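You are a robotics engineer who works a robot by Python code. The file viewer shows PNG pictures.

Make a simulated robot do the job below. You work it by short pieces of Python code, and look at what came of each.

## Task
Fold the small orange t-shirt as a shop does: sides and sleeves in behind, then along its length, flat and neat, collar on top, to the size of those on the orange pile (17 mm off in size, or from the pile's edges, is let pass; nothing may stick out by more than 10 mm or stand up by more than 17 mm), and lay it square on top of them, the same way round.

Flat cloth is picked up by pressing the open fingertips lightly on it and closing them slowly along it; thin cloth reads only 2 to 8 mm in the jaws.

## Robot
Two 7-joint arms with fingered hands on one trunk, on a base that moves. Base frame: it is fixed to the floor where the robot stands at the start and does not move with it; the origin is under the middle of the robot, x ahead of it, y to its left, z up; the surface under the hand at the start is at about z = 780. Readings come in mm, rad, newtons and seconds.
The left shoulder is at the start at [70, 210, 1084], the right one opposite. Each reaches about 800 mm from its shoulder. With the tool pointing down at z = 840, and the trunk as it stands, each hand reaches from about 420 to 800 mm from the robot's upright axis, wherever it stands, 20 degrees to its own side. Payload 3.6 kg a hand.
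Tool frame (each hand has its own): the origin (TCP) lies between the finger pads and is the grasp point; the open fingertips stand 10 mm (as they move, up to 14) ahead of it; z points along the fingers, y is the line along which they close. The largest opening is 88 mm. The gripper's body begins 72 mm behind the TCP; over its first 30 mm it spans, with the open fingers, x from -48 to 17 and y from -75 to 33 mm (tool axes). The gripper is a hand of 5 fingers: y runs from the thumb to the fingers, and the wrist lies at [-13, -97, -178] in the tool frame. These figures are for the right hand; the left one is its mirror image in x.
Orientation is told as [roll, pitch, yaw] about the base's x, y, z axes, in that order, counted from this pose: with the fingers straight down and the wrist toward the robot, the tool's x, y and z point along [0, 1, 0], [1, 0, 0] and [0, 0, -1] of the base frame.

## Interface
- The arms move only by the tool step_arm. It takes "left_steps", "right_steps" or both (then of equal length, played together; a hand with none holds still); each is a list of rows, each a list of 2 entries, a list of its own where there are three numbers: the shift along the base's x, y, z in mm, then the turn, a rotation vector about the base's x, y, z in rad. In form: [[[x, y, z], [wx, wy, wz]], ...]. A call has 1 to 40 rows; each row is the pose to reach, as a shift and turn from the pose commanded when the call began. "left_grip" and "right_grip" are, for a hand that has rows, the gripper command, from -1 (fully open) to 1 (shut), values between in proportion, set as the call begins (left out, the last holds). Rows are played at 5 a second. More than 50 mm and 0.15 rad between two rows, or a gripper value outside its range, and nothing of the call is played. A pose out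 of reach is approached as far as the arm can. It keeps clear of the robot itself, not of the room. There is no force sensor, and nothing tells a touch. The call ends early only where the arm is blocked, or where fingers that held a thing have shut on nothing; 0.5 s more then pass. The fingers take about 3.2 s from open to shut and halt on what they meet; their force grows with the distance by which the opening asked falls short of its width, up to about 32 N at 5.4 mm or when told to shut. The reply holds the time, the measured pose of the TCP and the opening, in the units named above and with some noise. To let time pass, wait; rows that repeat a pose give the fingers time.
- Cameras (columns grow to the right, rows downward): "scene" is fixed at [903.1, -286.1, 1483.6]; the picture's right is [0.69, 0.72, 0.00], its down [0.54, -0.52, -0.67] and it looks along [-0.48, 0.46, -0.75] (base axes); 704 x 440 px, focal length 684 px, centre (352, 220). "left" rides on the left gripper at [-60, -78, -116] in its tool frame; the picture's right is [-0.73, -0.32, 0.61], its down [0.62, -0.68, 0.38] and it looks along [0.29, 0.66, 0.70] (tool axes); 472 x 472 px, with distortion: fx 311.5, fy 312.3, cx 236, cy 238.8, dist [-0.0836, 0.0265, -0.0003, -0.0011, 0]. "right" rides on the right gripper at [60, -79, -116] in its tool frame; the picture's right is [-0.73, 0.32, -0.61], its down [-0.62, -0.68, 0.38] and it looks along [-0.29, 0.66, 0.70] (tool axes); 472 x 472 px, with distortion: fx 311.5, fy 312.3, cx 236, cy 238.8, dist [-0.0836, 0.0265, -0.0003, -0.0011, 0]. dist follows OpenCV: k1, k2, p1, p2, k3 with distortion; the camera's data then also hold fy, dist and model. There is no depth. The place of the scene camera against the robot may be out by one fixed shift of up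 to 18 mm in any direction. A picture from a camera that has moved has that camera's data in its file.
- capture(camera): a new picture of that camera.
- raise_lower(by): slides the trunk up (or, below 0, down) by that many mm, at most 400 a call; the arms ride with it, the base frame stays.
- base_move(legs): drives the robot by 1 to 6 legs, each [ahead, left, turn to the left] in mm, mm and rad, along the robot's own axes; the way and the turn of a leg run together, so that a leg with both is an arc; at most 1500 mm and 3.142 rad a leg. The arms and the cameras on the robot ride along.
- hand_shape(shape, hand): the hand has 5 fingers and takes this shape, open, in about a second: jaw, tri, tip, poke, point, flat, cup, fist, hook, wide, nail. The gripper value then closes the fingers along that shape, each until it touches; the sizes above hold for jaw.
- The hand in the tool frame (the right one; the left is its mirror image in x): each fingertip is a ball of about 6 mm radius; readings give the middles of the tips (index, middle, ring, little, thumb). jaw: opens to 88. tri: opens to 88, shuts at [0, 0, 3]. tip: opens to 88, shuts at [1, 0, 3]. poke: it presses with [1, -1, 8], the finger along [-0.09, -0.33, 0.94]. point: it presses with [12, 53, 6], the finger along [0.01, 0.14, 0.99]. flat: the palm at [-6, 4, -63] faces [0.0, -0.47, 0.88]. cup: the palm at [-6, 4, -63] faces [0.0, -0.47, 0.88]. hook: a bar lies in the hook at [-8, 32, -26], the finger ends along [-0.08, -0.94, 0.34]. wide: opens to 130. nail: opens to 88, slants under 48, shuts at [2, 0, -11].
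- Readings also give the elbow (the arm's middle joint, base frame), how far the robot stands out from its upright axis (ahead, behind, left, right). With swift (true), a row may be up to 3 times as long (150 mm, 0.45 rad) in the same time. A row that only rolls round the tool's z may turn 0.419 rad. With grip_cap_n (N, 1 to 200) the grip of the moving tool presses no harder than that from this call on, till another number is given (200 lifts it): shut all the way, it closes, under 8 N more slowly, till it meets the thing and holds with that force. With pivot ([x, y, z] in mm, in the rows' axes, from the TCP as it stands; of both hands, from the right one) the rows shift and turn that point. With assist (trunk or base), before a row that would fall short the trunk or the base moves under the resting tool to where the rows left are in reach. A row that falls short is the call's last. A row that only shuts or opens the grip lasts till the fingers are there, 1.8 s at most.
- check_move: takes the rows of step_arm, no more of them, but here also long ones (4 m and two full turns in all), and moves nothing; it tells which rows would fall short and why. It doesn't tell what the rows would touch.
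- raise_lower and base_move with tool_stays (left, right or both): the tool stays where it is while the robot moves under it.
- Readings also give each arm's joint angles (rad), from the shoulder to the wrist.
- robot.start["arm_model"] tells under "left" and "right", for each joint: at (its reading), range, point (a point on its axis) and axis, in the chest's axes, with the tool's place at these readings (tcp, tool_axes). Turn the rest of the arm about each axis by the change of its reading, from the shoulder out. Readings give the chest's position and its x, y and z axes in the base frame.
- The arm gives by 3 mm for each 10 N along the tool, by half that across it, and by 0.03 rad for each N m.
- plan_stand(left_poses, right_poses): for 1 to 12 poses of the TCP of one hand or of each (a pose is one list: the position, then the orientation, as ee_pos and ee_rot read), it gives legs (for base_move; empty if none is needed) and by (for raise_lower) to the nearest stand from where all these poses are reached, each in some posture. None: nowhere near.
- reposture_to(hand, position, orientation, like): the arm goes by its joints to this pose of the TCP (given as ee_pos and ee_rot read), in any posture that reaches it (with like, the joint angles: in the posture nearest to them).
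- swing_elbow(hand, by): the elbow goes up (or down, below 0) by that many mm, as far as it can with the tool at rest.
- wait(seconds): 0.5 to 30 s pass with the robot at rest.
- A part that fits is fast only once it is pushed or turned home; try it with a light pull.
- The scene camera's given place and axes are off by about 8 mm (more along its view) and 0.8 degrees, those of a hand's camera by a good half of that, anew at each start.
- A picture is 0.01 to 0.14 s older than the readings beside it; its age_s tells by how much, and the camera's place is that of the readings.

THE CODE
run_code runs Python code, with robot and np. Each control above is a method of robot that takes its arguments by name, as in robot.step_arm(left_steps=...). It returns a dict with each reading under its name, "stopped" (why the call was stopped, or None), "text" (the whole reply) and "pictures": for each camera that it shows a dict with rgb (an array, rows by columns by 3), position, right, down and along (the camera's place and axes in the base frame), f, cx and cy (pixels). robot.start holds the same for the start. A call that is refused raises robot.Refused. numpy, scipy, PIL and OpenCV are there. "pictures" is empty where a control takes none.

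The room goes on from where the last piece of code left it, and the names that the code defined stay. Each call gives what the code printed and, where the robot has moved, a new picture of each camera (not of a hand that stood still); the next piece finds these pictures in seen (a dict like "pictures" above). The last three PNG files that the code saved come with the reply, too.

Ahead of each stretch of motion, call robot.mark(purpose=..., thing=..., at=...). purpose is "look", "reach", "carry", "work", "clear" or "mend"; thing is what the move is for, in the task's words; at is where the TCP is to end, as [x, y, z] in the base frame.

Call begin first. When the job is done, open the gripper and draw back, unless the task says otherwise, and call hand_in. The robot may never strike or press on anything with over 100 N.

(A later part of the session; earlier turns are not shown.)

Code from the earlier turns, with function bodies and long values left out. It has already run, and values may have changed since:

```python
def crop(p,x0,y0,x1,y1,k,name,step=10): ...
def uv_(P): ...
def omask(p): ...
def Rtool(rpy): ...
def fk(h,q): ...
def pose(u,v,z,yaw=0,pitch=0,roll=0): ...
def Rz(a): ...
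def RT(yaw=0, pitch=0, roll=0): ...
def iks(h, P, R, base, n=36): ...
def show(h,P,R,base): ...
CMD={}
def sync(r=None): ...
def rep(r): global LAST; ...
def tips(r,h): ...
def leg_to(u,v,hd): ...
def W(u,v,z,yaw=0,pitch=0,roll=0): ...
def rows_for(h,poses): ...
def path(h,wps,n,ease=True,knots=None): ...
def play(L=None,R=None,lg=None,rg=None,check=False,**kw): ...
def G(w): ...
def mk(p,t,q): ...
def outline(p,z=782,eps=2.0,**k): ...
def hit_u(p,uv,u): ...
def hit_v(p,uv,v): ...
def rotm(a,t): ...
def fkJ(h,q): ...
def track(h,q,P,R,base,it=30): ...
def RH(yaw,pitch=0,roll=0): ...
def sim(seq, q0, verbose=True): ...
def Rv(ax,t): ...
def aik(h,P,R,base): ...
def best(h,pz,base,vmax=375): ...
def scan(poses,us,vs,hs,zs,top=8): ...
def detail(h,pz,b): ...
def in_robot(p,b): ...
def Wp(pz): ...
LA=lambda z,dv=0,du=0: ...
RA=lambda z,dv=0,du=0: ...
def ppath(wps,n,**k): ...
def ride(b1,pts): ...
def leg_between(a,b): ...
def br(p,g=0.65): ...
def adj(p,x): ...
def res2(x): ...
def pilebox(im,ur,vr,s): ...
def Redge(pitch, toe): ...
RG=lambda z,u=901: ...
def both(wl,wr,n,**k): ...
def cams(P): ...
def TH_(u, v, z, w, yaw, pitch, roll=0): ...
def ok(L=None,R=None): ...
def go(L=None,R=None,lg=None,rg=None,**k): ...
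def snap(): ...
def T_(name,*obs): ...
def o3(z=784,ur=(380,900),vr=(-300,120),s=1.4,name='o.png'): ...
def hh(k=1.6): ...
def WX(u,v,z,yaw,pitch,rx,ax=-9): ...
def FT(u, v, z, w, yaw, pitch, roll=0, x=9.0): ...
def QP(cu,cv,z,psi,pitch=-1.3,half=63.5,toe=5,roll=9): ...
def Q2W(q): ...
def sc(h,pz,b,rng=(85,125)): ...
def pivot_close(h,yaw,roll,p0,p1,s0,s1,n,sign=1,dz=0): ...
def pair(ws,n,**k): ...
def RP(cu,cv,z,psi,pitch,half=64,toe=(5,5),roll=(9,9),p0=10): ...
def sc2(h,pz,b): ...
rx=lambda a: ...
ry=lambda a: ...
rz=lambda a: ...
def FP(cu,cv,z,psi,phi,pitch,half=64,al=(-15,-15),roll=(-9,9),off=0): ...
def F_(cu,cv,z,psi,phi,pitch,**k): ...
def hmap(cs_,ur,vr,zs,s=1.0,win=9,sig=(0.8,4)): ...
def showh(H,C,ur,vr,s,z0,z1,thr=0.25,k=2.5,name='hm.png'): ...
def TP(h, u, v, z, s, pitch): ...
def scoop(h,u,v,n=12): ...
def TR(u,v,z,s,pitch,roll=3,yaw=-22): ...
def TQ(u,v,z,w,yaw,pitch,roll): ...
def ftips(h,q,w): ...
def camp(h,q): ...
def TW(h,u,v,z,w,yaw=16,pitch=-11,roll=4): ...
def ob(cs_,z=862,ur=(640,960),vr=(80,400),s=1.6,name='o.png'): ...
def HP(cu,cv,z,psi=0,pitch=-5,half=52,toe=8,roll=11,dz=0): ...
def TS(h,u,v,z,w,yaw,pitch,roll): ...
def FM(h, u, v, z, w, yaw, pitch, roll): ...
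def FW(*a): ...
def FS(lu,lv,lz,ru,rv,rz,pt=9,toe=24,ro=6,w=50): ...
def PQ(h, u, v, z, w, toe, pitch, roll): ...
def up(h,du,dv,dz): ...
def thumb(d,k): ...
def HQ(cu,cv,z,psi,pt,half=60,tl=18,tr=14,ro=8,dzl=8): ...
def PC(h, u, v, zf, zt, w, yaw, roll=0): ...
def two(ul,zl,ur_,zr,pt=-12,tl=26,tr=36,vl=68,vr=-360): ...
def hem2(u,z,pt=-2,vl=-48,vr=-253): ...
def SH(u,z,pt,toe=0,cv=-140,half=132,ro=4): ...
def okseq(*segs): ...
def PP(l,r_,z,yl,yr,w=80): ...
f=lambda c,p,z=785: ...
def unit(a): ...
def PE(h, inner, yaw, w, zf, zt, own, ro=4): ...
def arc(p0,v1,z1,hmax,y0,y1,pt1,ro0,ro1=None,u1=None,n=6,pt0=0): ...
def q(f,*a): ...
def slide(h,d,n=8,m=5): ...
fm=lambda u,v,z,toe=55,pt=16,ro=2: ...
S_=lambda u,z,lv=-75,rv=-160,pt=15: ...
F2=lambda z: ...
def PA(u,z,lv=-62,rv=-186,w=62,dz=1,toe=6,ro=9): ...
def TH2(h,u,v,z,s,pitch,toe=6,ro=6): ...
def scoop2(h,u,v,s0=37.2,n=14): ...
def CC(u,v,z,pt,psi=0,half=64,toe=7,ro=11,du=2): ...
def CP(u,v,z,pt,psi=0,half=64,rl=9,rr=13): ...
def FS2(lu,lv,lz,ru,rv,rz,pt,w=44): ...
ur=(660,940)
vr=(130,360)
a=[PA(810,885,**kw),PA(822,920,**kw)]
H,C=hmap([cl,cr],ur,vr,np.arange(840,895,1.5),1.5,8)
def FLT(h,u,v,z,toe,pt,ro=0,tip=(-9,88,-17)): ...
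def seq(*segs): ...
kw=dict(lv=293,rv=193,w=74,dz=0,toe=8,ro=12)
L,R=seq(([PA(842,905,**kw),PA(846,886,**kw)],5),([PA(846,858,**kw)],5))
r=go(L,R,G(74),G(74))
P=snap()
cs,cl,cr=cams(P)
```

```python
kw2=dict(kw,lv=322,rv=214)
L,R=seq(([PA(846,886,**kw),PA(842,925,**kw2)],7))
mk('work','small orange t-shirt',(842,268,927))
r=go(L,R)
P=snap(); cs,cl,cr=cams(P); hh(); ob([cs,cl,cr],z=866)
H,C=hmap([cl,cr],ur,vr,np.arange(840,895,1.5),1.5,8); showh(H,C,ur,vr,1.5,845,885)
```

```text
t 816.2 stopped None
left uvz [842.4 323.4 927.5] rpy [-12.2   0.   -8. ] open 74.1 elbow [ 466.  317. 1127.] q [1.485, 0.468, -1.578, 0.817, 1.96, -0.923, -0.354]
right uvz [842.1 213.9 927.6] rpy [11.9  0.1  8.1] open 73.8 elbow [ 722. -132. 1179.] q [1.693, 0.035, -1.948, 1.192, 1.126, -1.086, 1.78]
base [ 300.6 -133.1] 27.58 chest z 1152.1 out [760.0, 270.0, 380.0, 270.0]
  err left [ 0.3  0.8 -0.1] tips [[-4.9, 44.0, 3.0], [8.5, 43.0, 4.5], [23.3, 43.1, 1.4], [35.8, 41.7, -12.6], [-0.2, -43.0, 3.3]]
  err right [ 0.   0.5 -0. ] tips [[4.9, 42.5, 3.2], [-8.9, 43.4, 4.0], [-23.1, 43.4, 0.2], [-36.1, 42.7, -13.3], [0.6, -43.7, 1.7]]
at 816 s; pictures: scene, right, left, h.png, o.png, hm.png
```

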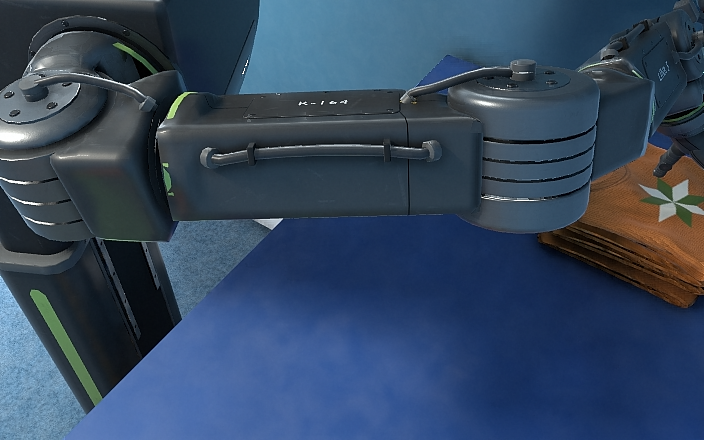

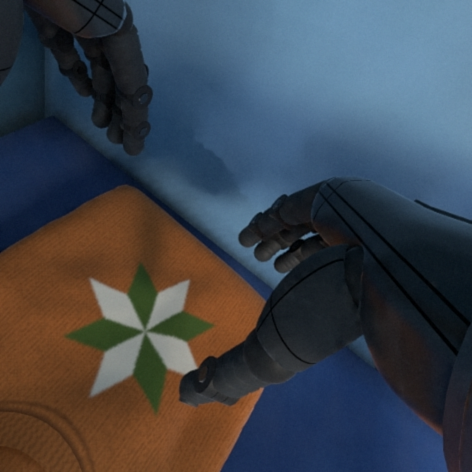

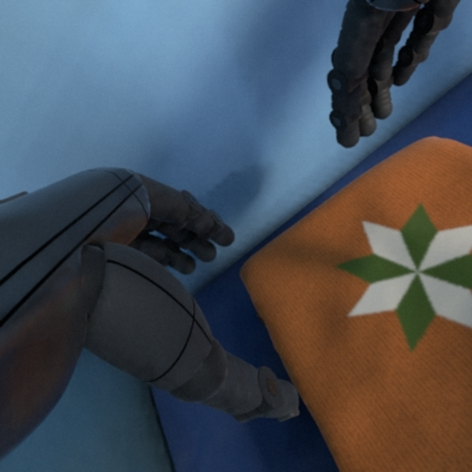

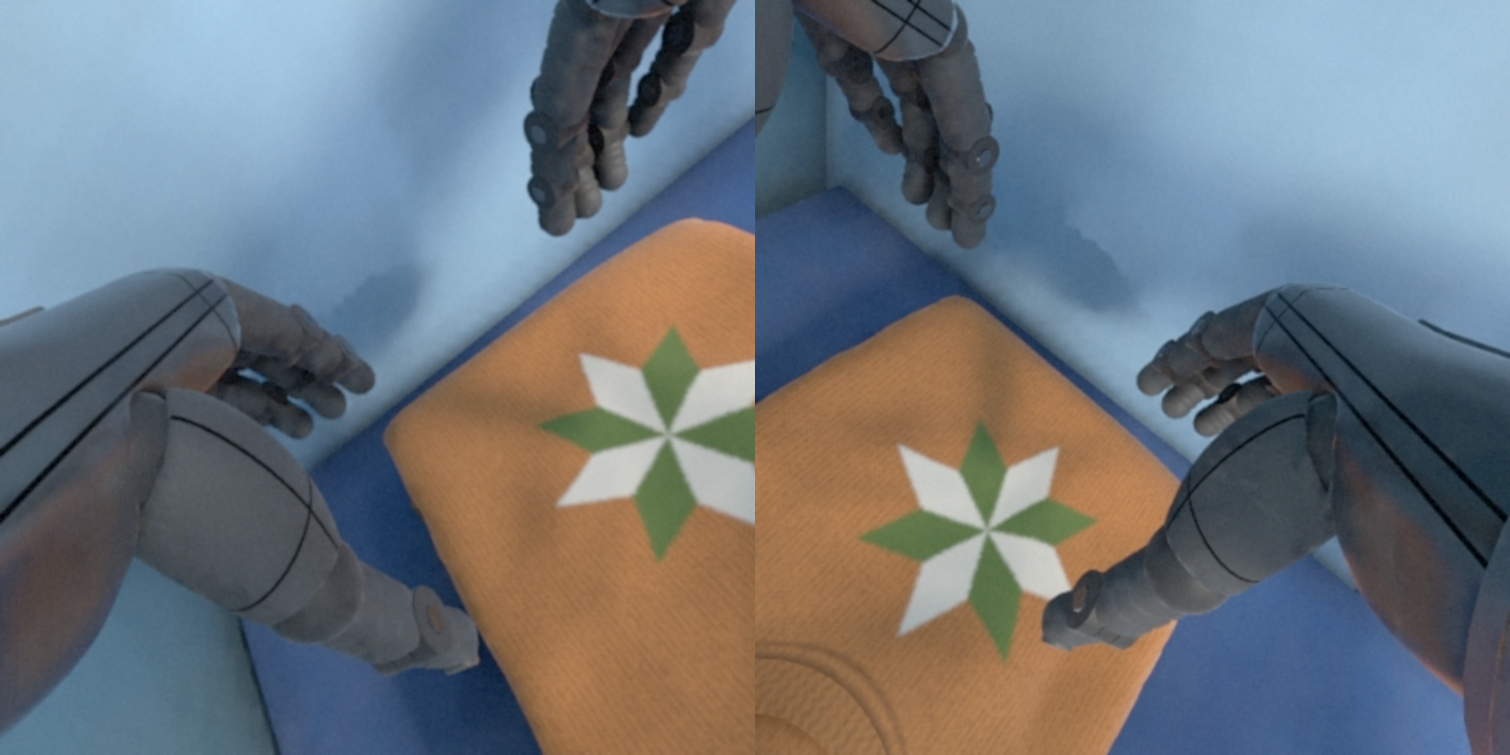

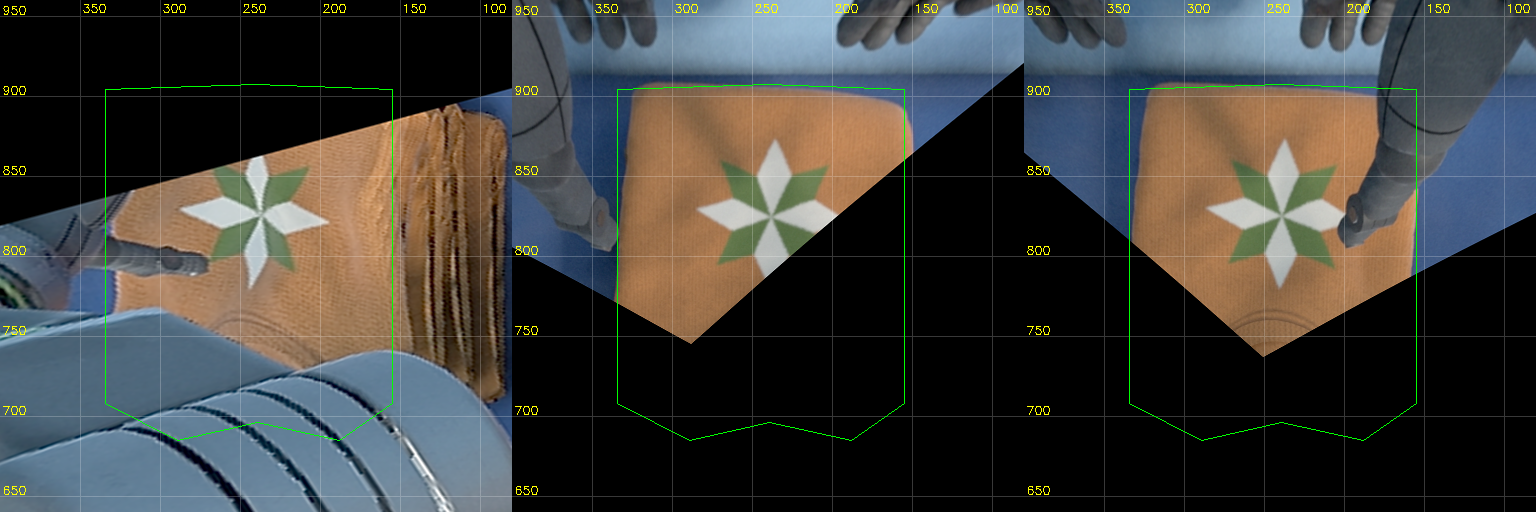

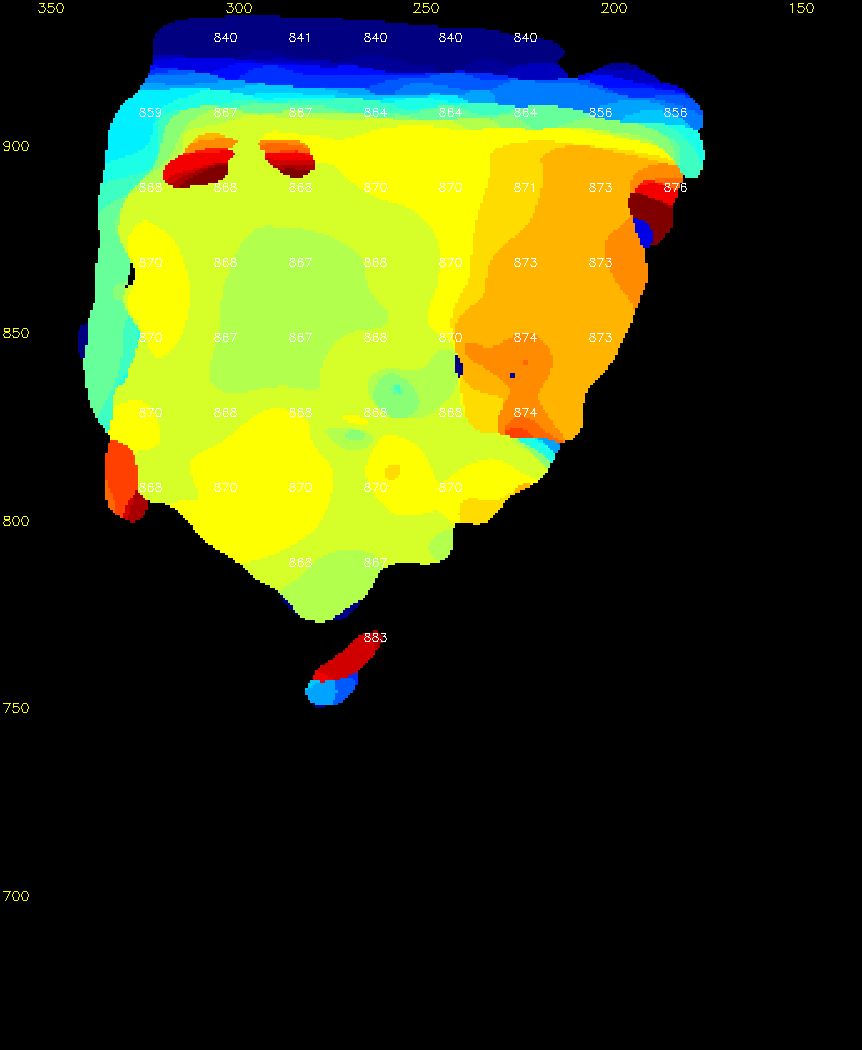

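```python
def PR(u,v,z,w=74,toe=8,ro=12,dz=0): return PC('right',u,v,z+dz,z,w,toe,ro)
def seq1(h,*segs):
    sv=dict(CMD); R=[]
    for ws,n in segs:
        if ws is None: R+=[CMD[h]]*n; continue
        r_=path(h,ws,n); R+=r_; CMD[h]=r_[-1]
    CMD.update(sv); return R
mk('work','small orange t-shirt',(844,222,861))
R=seq1('right',([PR(844,222,888)],3),([PR(844,222,858)],4),(None,3),([PR(844,222,888)],3),([PR(826,183,888)],3),([PR(826,183,858)],4),(None,3))
r=go(None,R); print(np.round(tips(r,'right'),1))
P=snap(); cs,cl,cr=cams(P); hh()
```

```text
t 821.3 stopped None
left uvz [842.6 322.5 927.7] rpy [-12.1   0.   -8. ] open 74.1 elbow [ 467.  317. 1127.] q [1.485, 0.464, -1.58, 0.81, 1.96, -0.925, -0.354]
right uvz [826.4 182.2 862.1] rpy [11.9 -0.2  8. ] open 72.8 elbow [ 735. -154. 1144.] q [1.585, 0.115, -1.981, 1.342, 0.934, -1.082, 1.944]
base [ 300.6 -133.1] 27.58 chest z 1151.2 out [760.0, 270.0, 380.0, 290.0]
  err left [ 0.6 -0.1  0.1] tips [[-4.9, 44.0, 3.0], [8.5, 43.0, 4.5], [23.3, 43.1, 1.4], [35.8, 41.7, -12.6], [-0.2, -43.0, 3.3]]
  err right [ 0.3 -0.2  1.5] tips [[4.9, 42.5, 3.2], [-8.0, 43.0, 3.1], [-23.3, 44.1, -0.1], [-36.1, 42.7, -13.3], [-0.4, -43.7, 2.7]]
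[[867.7 193.5 860.1]
 [870.  181.1 857.5]
 [873.2 165.8 857.5]
 [873.9 150.5 867.8]
 [783.1 176.3 859.2]]
at 821 s; pictures: scene, right, h.png
```

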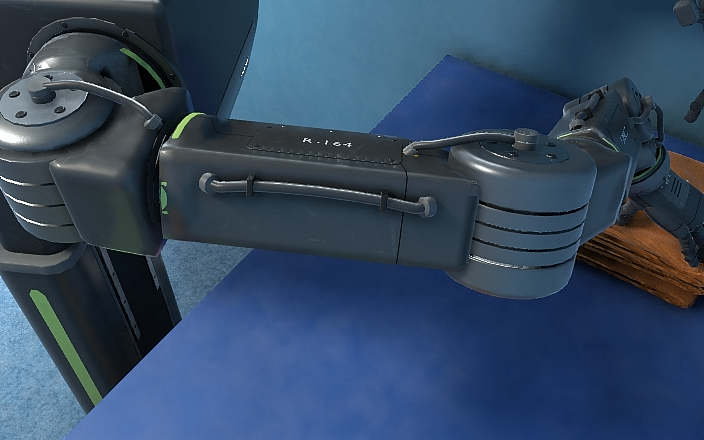

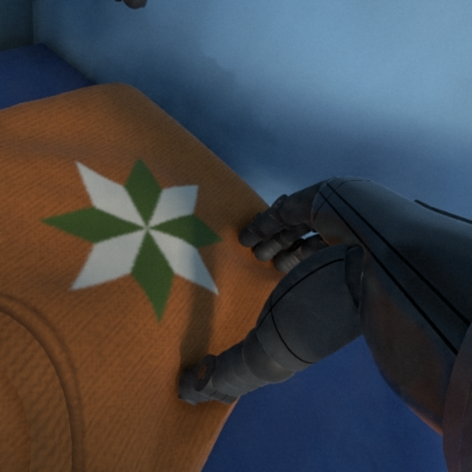

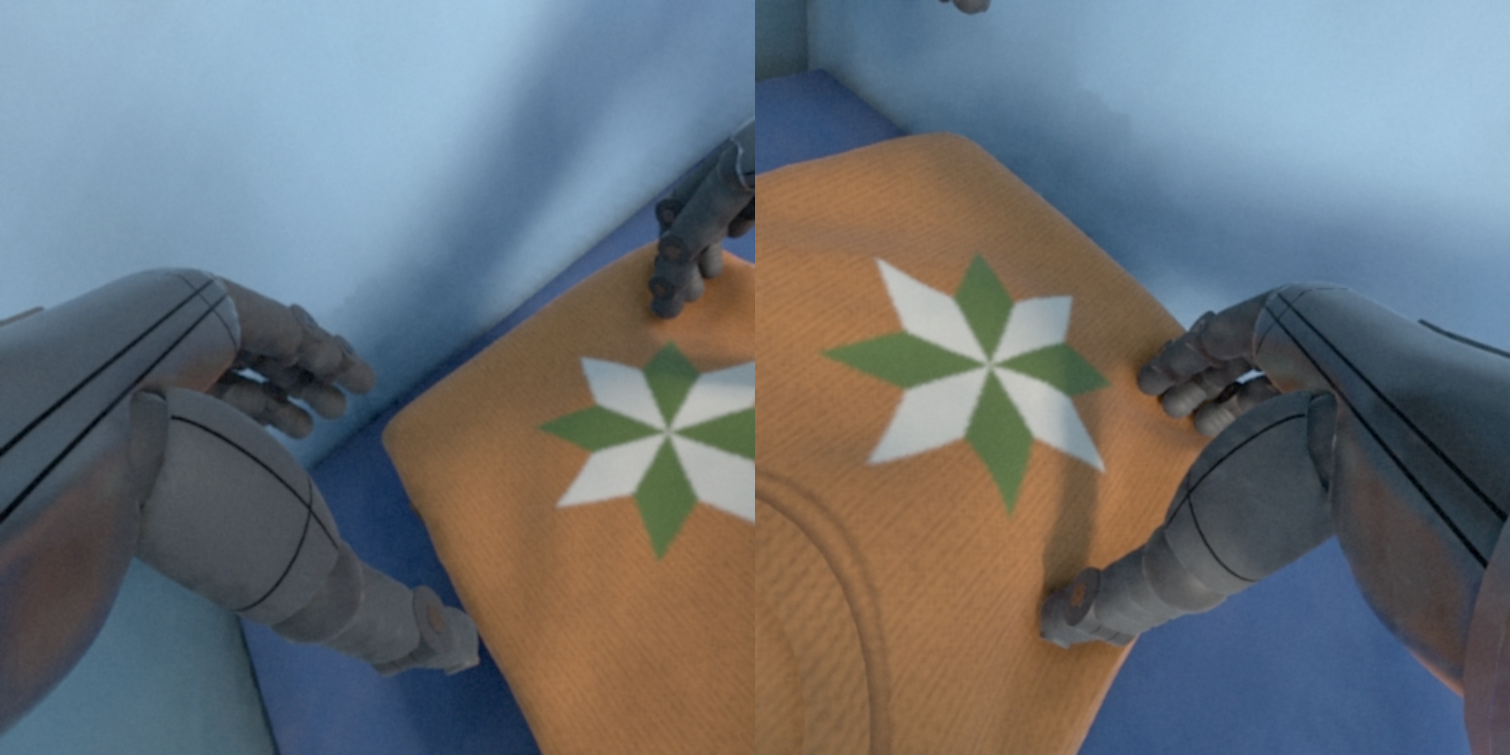

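```python
Lw=[W(800,318,945,-7,2,-10),W(765,312,950,-6,3,-9)]; Rw=[PR(826,183,888),W(805,183,925,8,1,12),W(765,185,950,8,3,11)]
mk('work','small orange t-shirt',(765,248,950))
r=go(path('left',Lw,9),path('right',Rw,9))
P=snap(); cs,cl,cr=cams(P); hh(); ob([cs,cl,cr],z=866)
H,C=hmap([cl,cr],ur,vr,np.arange(855,892,1.0),1.5,8); showh(H,C,ur,vr,1.5,845,885)
```

```text
t 823.6 stopped None
left uvz [765.2 312.8 949.7] rpy [-9.2  3.  -6. ] open 74.1 elbow [ 388.  368. 1156.] q [1.597, 0.773, -1.684, 1.382, 1.751, -0.881, 0.023]
right uvz [765.6 185.2 949.7] rpy [11.   2.8  7.9] open 75.1 elbow [ 729. -153. 1208.] q [1.78, 0.11, -1.906, 1.543, 1.141, -1.251, 1.979]
base [ 300.5 -133.1] 27.58 chest z 1153.0 out [690.0, 270.0, 470.0, 280.0]
  err left [ 0.2  0.8 -0.3] tips [[-4.9, 44.0, 3.0], [8.5, 43.0, 4.5], [23.3, 43.1, 1.4], [35.8, 41.7, -12.6], [-0.2, -43.0, 3.3]]
  err right [ 0.6  0.2 -0.3] tips [[4.9, 42.5, 3.2], [-8.0, 43.0, 3.1], [-24.2, 44.7, -0.3], [-36.1, 42.7, -13.3], [0.2, -43.7, 3.4]]
at 824 s; pictures: scene, right, left, h.png, o.png, hm.png
```

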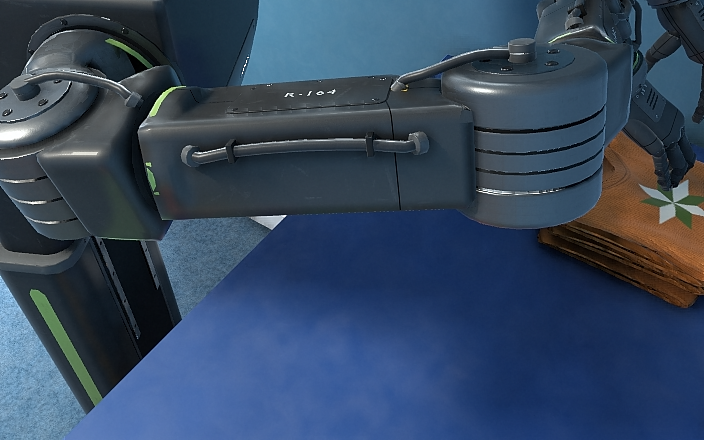

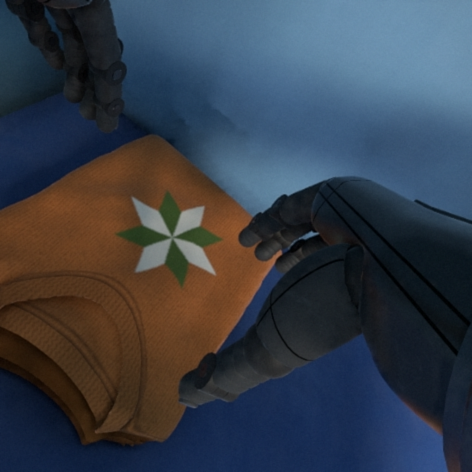

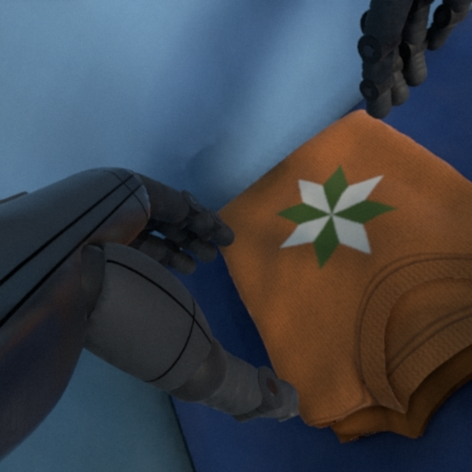

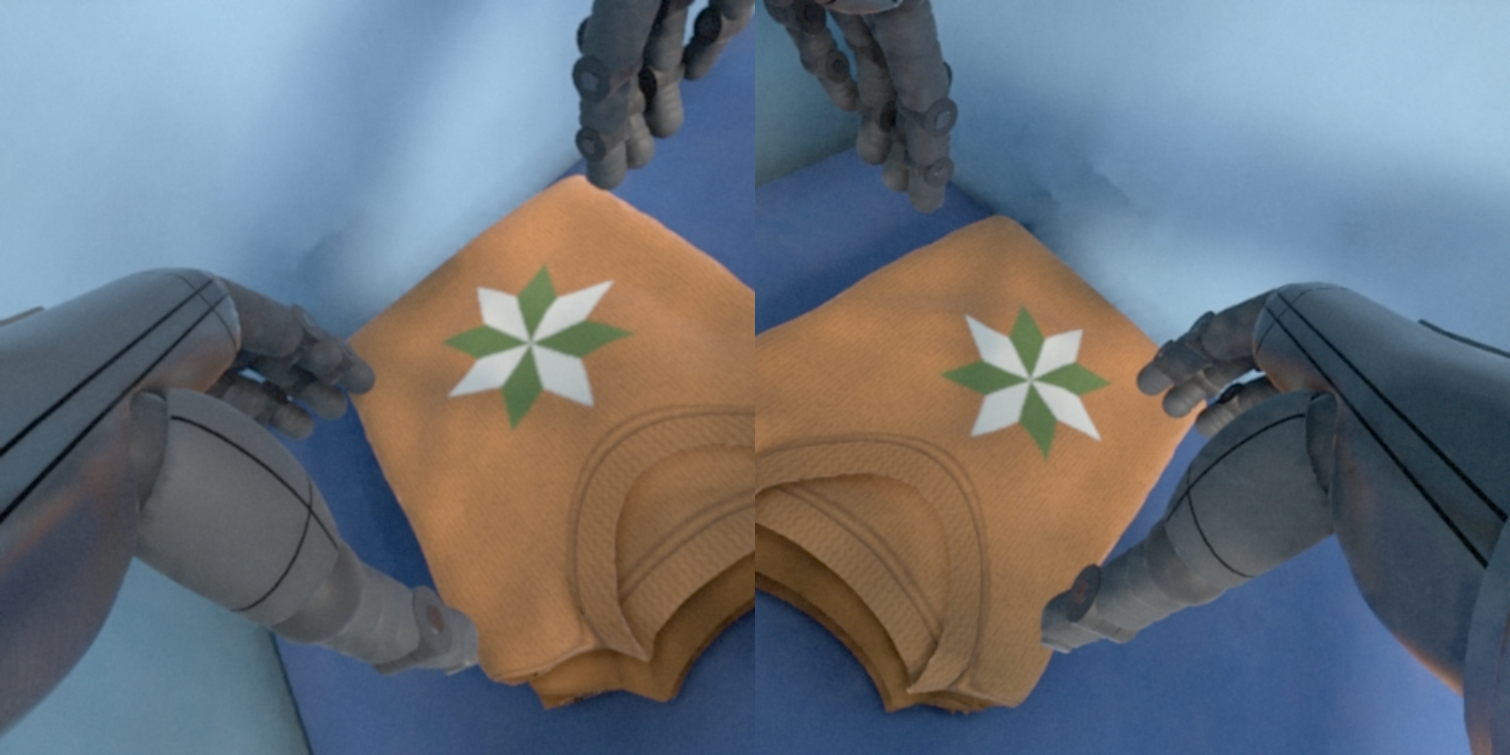

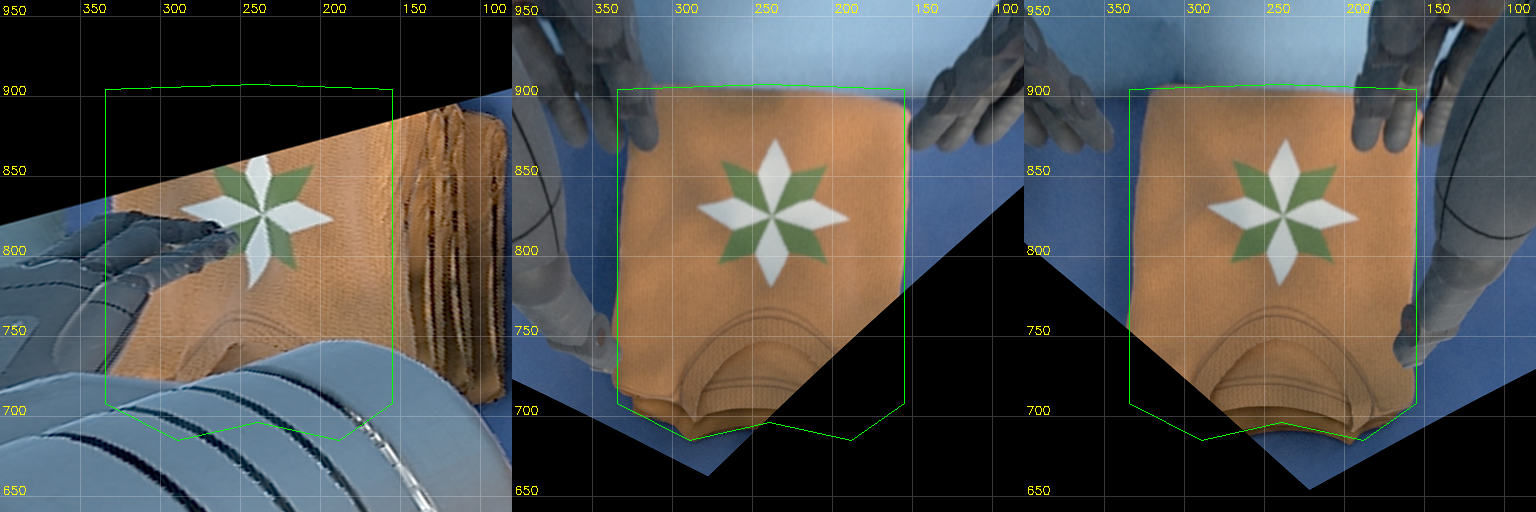

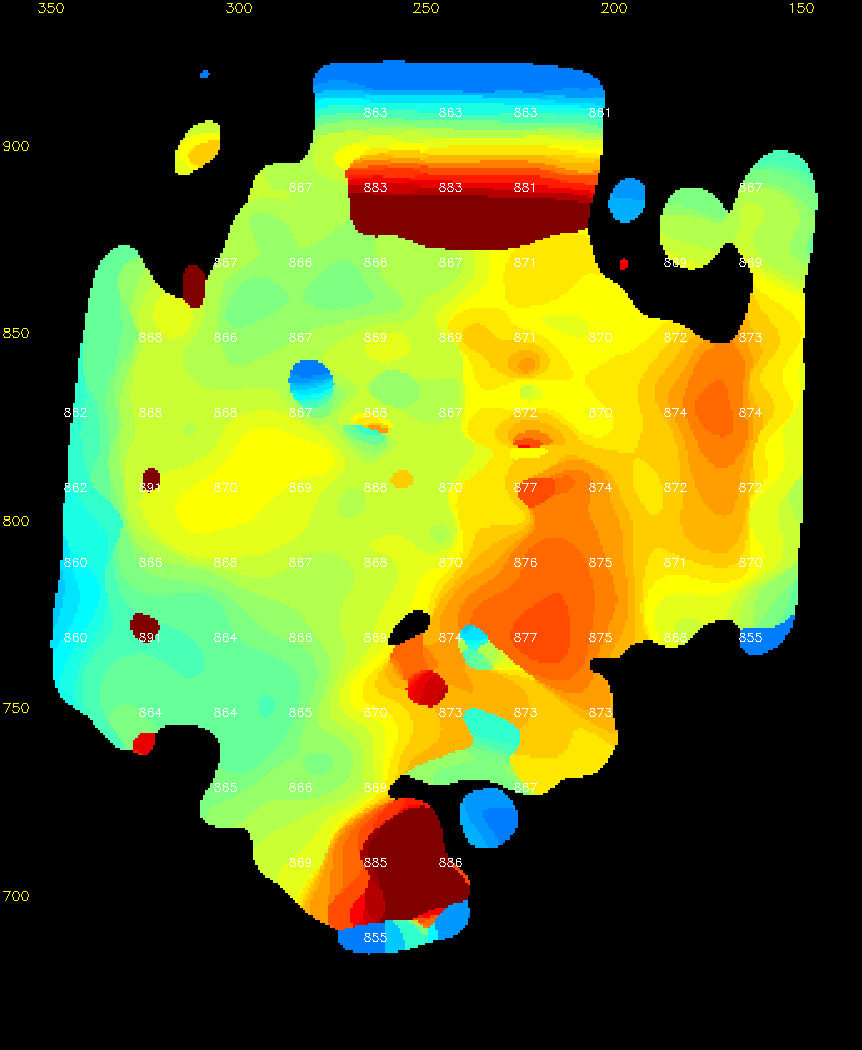

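```python
mk('work','small orange t-shirt',(730,220,866))
R=seq1('right',([PR(785,181,910,dz=-10),PR(790,180,896,dz=-12)],4),([PR(790,180,870,dz=-12)],4),(None,3),([PR(790,180,900,dz=-12)],3),([PR(732,220,902,dz=-12)],4),([PR(732,220,870,dz=-12)],4),(None,3))
r=go(None,R); print(np.round(tips(r,'right'),1))
P=snap(); cs,cl,cr=cams(P); hh()
```

```text
t 828.7 stopped None
left uvz [764.9 312.5 949.9] rpy [-9.2  3.  -6. ] open 74.1 elbow [ 388.  368. 1155.] q [1.592, 0.771, -1.677, 1.379, 1.749, -0.885, 0.021]
right uvz [732.9 219.4 869.3] rpy [12.   7.2  8. ] open 74.8 elbow [ 714. -117. 1142.] q [1.566, -0.021, -1.895, 1.365, 1.045, -1.208, 1.998]
base [ 300.6 -133.1] 27.58 chest z 1153.0 out [690.0, 270.0, 470.0, 270.0]
  err left [-0.1  0.5 -0.1] tips [[-4.9, 44.0, 3.0], [8.5, 43.0, 4.5], [23.3, 43.1, 1.4], [35.8, 41.7, -12.6], [-0.2, -43.0, 3.3]]
  err right [ 0.4 -0.1  2.7] tips [[4.9, 42.5, 3.2], [-8.0, 43.0, 3.1], [-23.4, 43.0, -0.4], [-36.1, 42.7, -13.3], [0.2, -43.7, 3.4]]
[[773.6 230.6 861.9]
 [775.5 218.1 859.2]
 [777.7 202.5 859.4]
 [780.8 187.7 869.4]
 [689.4 214.2 871.5]]
at 829 s; pictures: scene, right, h.png
```

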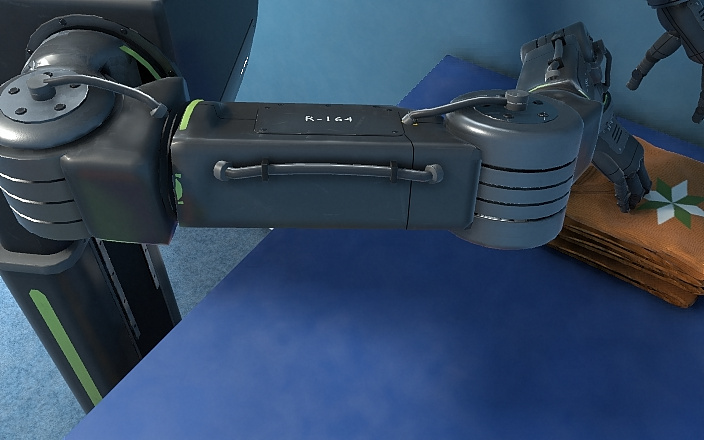

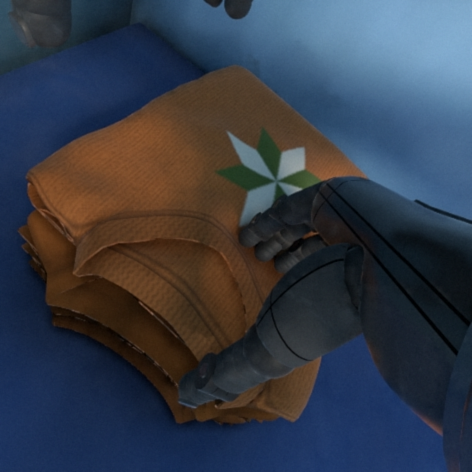

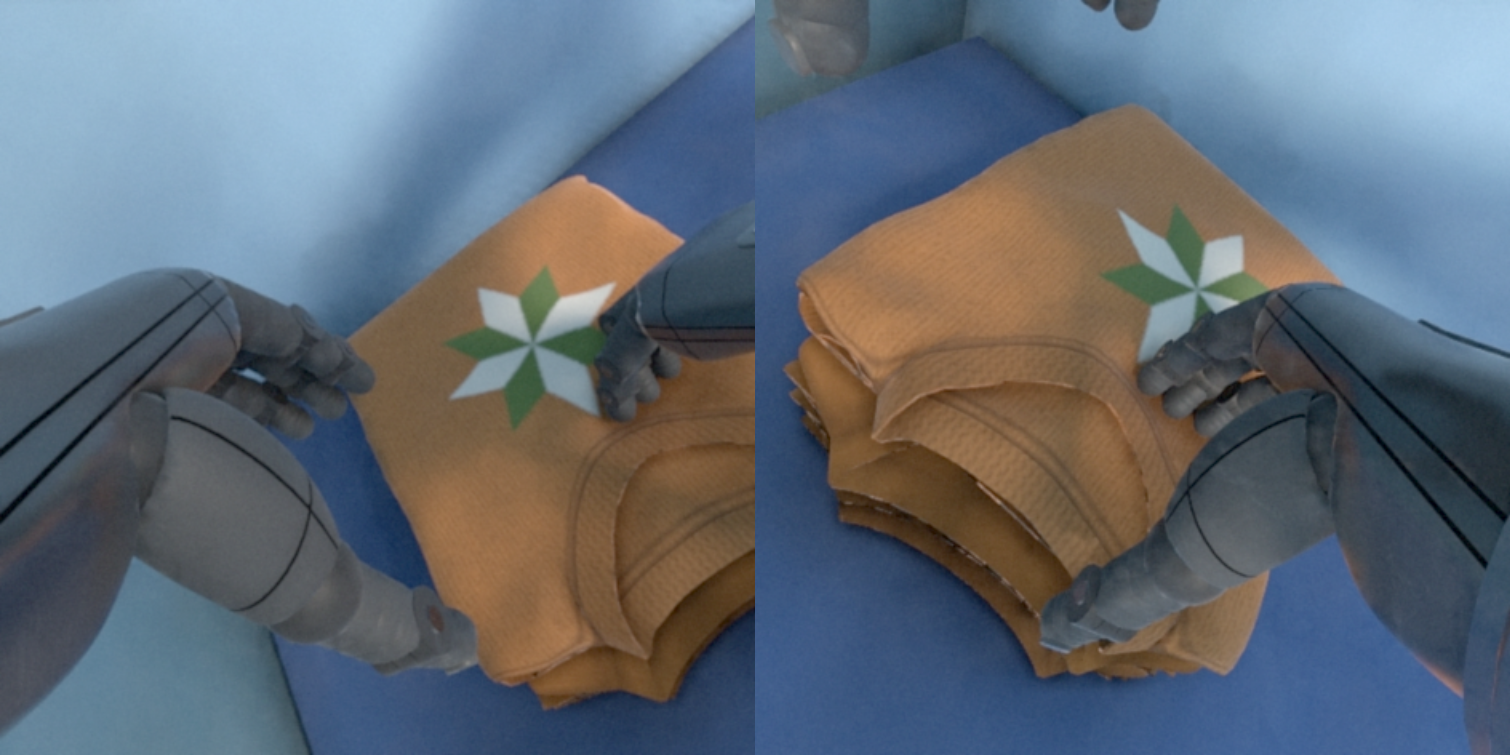

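```python
Lw=[W(725,312,958,-6,4,-9)]; Rw=[PR(732,220,900,dz=-12),W(728,200,935,8,6,11),W(725,180,958,8,4,11)]
mk('clear','small orange t-shirt',(725,246,958))
r=go(path('left',Lw,8),path('right',Rw,8))
P=snap(); cs,cl,cr=cams(P); hh(); ob([cs,cl,cr],z=866)
H,C=hmap([cl,cr],ur,vr,np.arange(855,892,1.0),1.5,8); showh(H,C,ur,vr,1.5,845,885)
```

```text
t 830.8 stopped None
left uvz [725.2 312.3 957.9] rpy [-8.9  3.9 -5.9] open 74.1 elbow [ 351.  381. 1160.] q [1.627, 0.899, -1.689, 1.56, 1.707, -0.908, 0.094]
right uvz [724.9 180.2 958.4] rpy [11.3  4.1  7.9] open 74.8 elbow [ 718. -146. 1236.] q [1.885, 0.072, -1.96, 1.653, 1.229, -1.237, 2.103]
base [ 300.6 -133.1] 27.58 chest z 1151.8 out [650.0, 270.0, 500.0, 280.0]
  err left [ 0.2  0.3 -0.1] tips [[-4.9, 44.0, 3.0], [8.5, 43.0, 4.5], [23.3, 43.1, 1.4], [35.8, 41.7, -12.6], [-0.2, -43.0, 3.3]]
  err right [-0.1  0.2  0.4] tips [[4.9, 42.5, 3.2], [-8.0, 43.0, 3.1], [-23.4, 43.0, -0.4], [-36.1, 42.7, -13.3], [0.2, -43.7, 3.4]]
at 831 s; pictures: scene, right, left, h.png, o.png, hm.png
```

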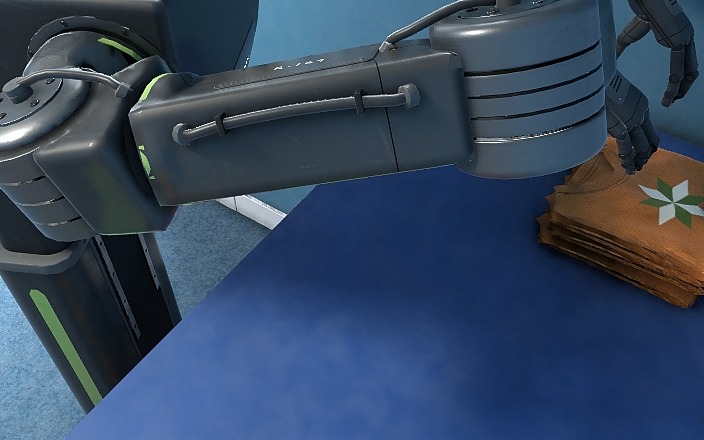

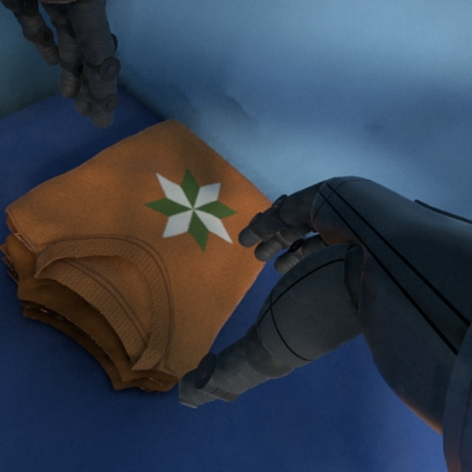

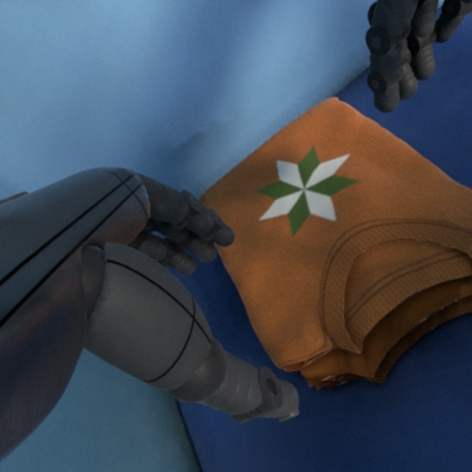

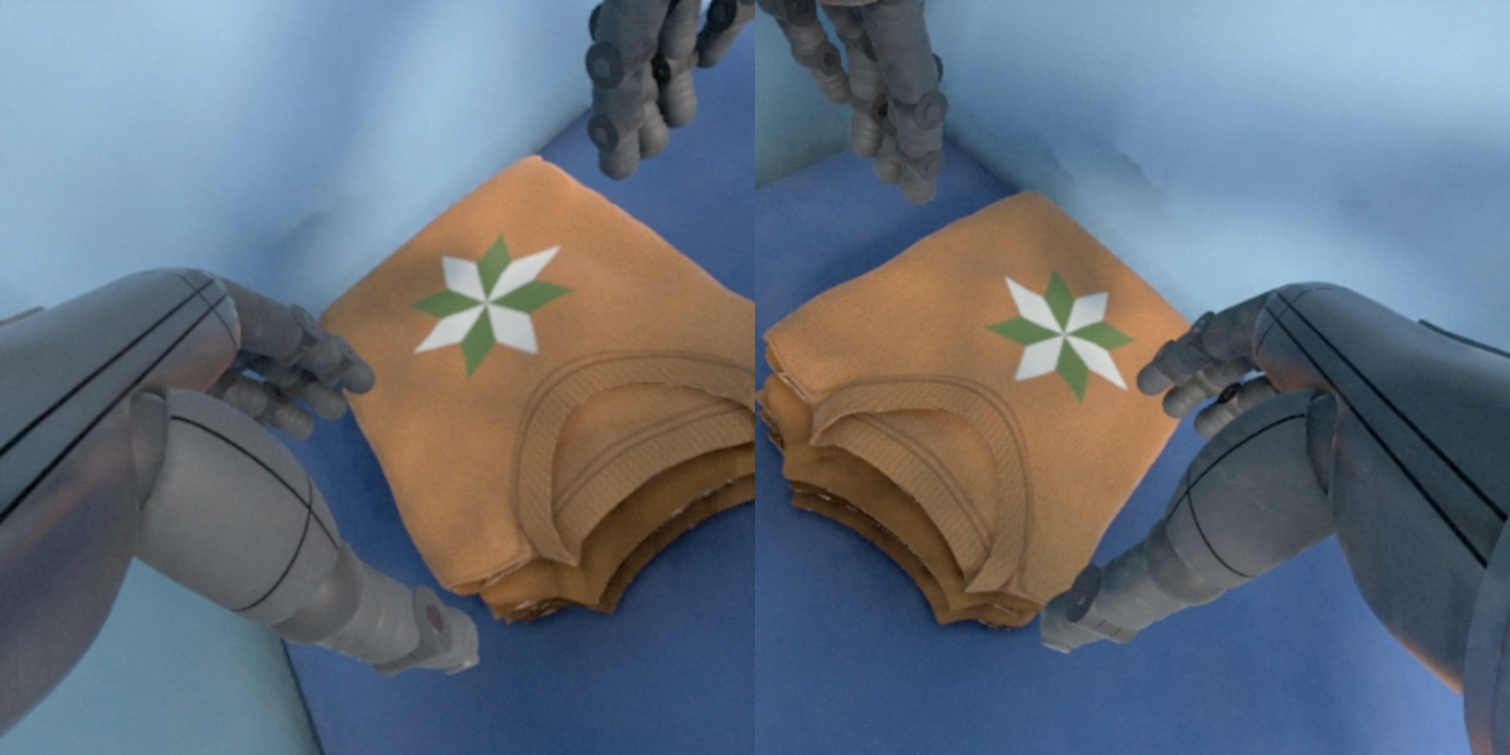

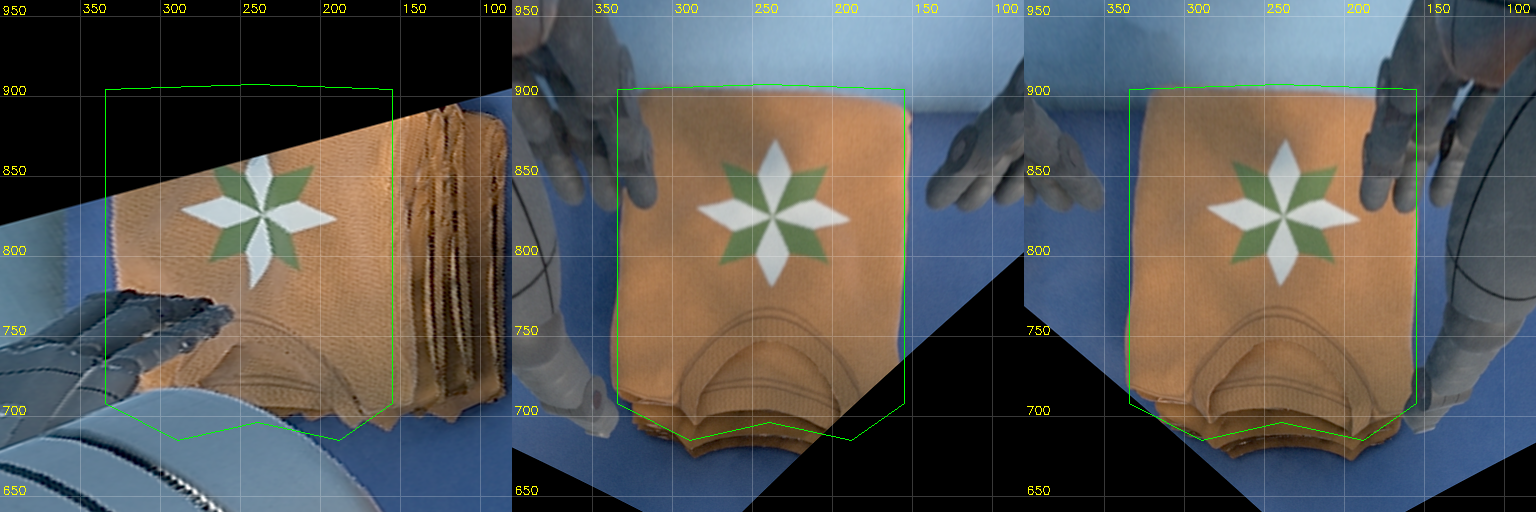

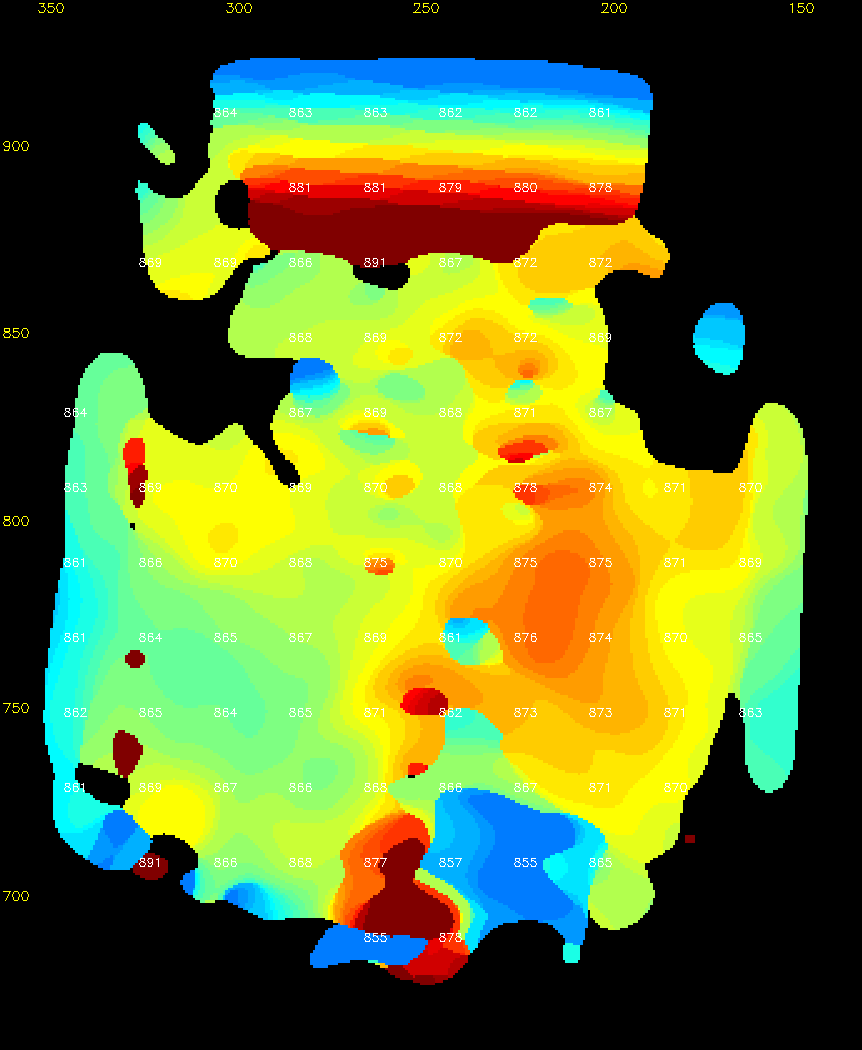

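```python
P2=P; cl2,cr2,cs2=cl,cr,cs
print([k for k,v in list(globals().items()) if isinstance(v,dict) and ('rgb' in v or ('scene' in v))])
crop(br(cl),260,280,472,410,6,'a.png'); crop(br(cr),0,190,212,410,5,'b.png'); crop(br(cs),524,120,704,320,5,'c.png')
```

```text
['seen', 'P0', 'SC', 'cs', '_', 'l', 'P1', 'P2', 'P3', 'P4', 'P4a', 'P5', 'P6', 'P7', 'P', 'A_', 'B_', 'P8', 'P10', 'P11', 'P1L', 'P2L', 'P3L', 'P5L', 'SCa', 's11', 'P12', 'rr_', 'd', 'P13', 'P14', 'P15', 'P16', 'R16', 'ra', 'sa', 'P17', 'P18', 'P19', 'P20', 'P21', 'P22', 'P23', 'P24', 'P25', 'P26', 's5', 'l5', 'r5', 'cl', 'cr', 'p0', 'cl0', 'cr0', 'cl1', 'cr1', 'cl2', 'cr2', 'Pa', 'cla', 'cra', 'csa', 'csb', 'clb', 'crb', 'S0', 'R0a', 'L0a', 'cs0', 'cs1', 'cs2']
at 831 s; pictures: a.png, b.png, c.png
```

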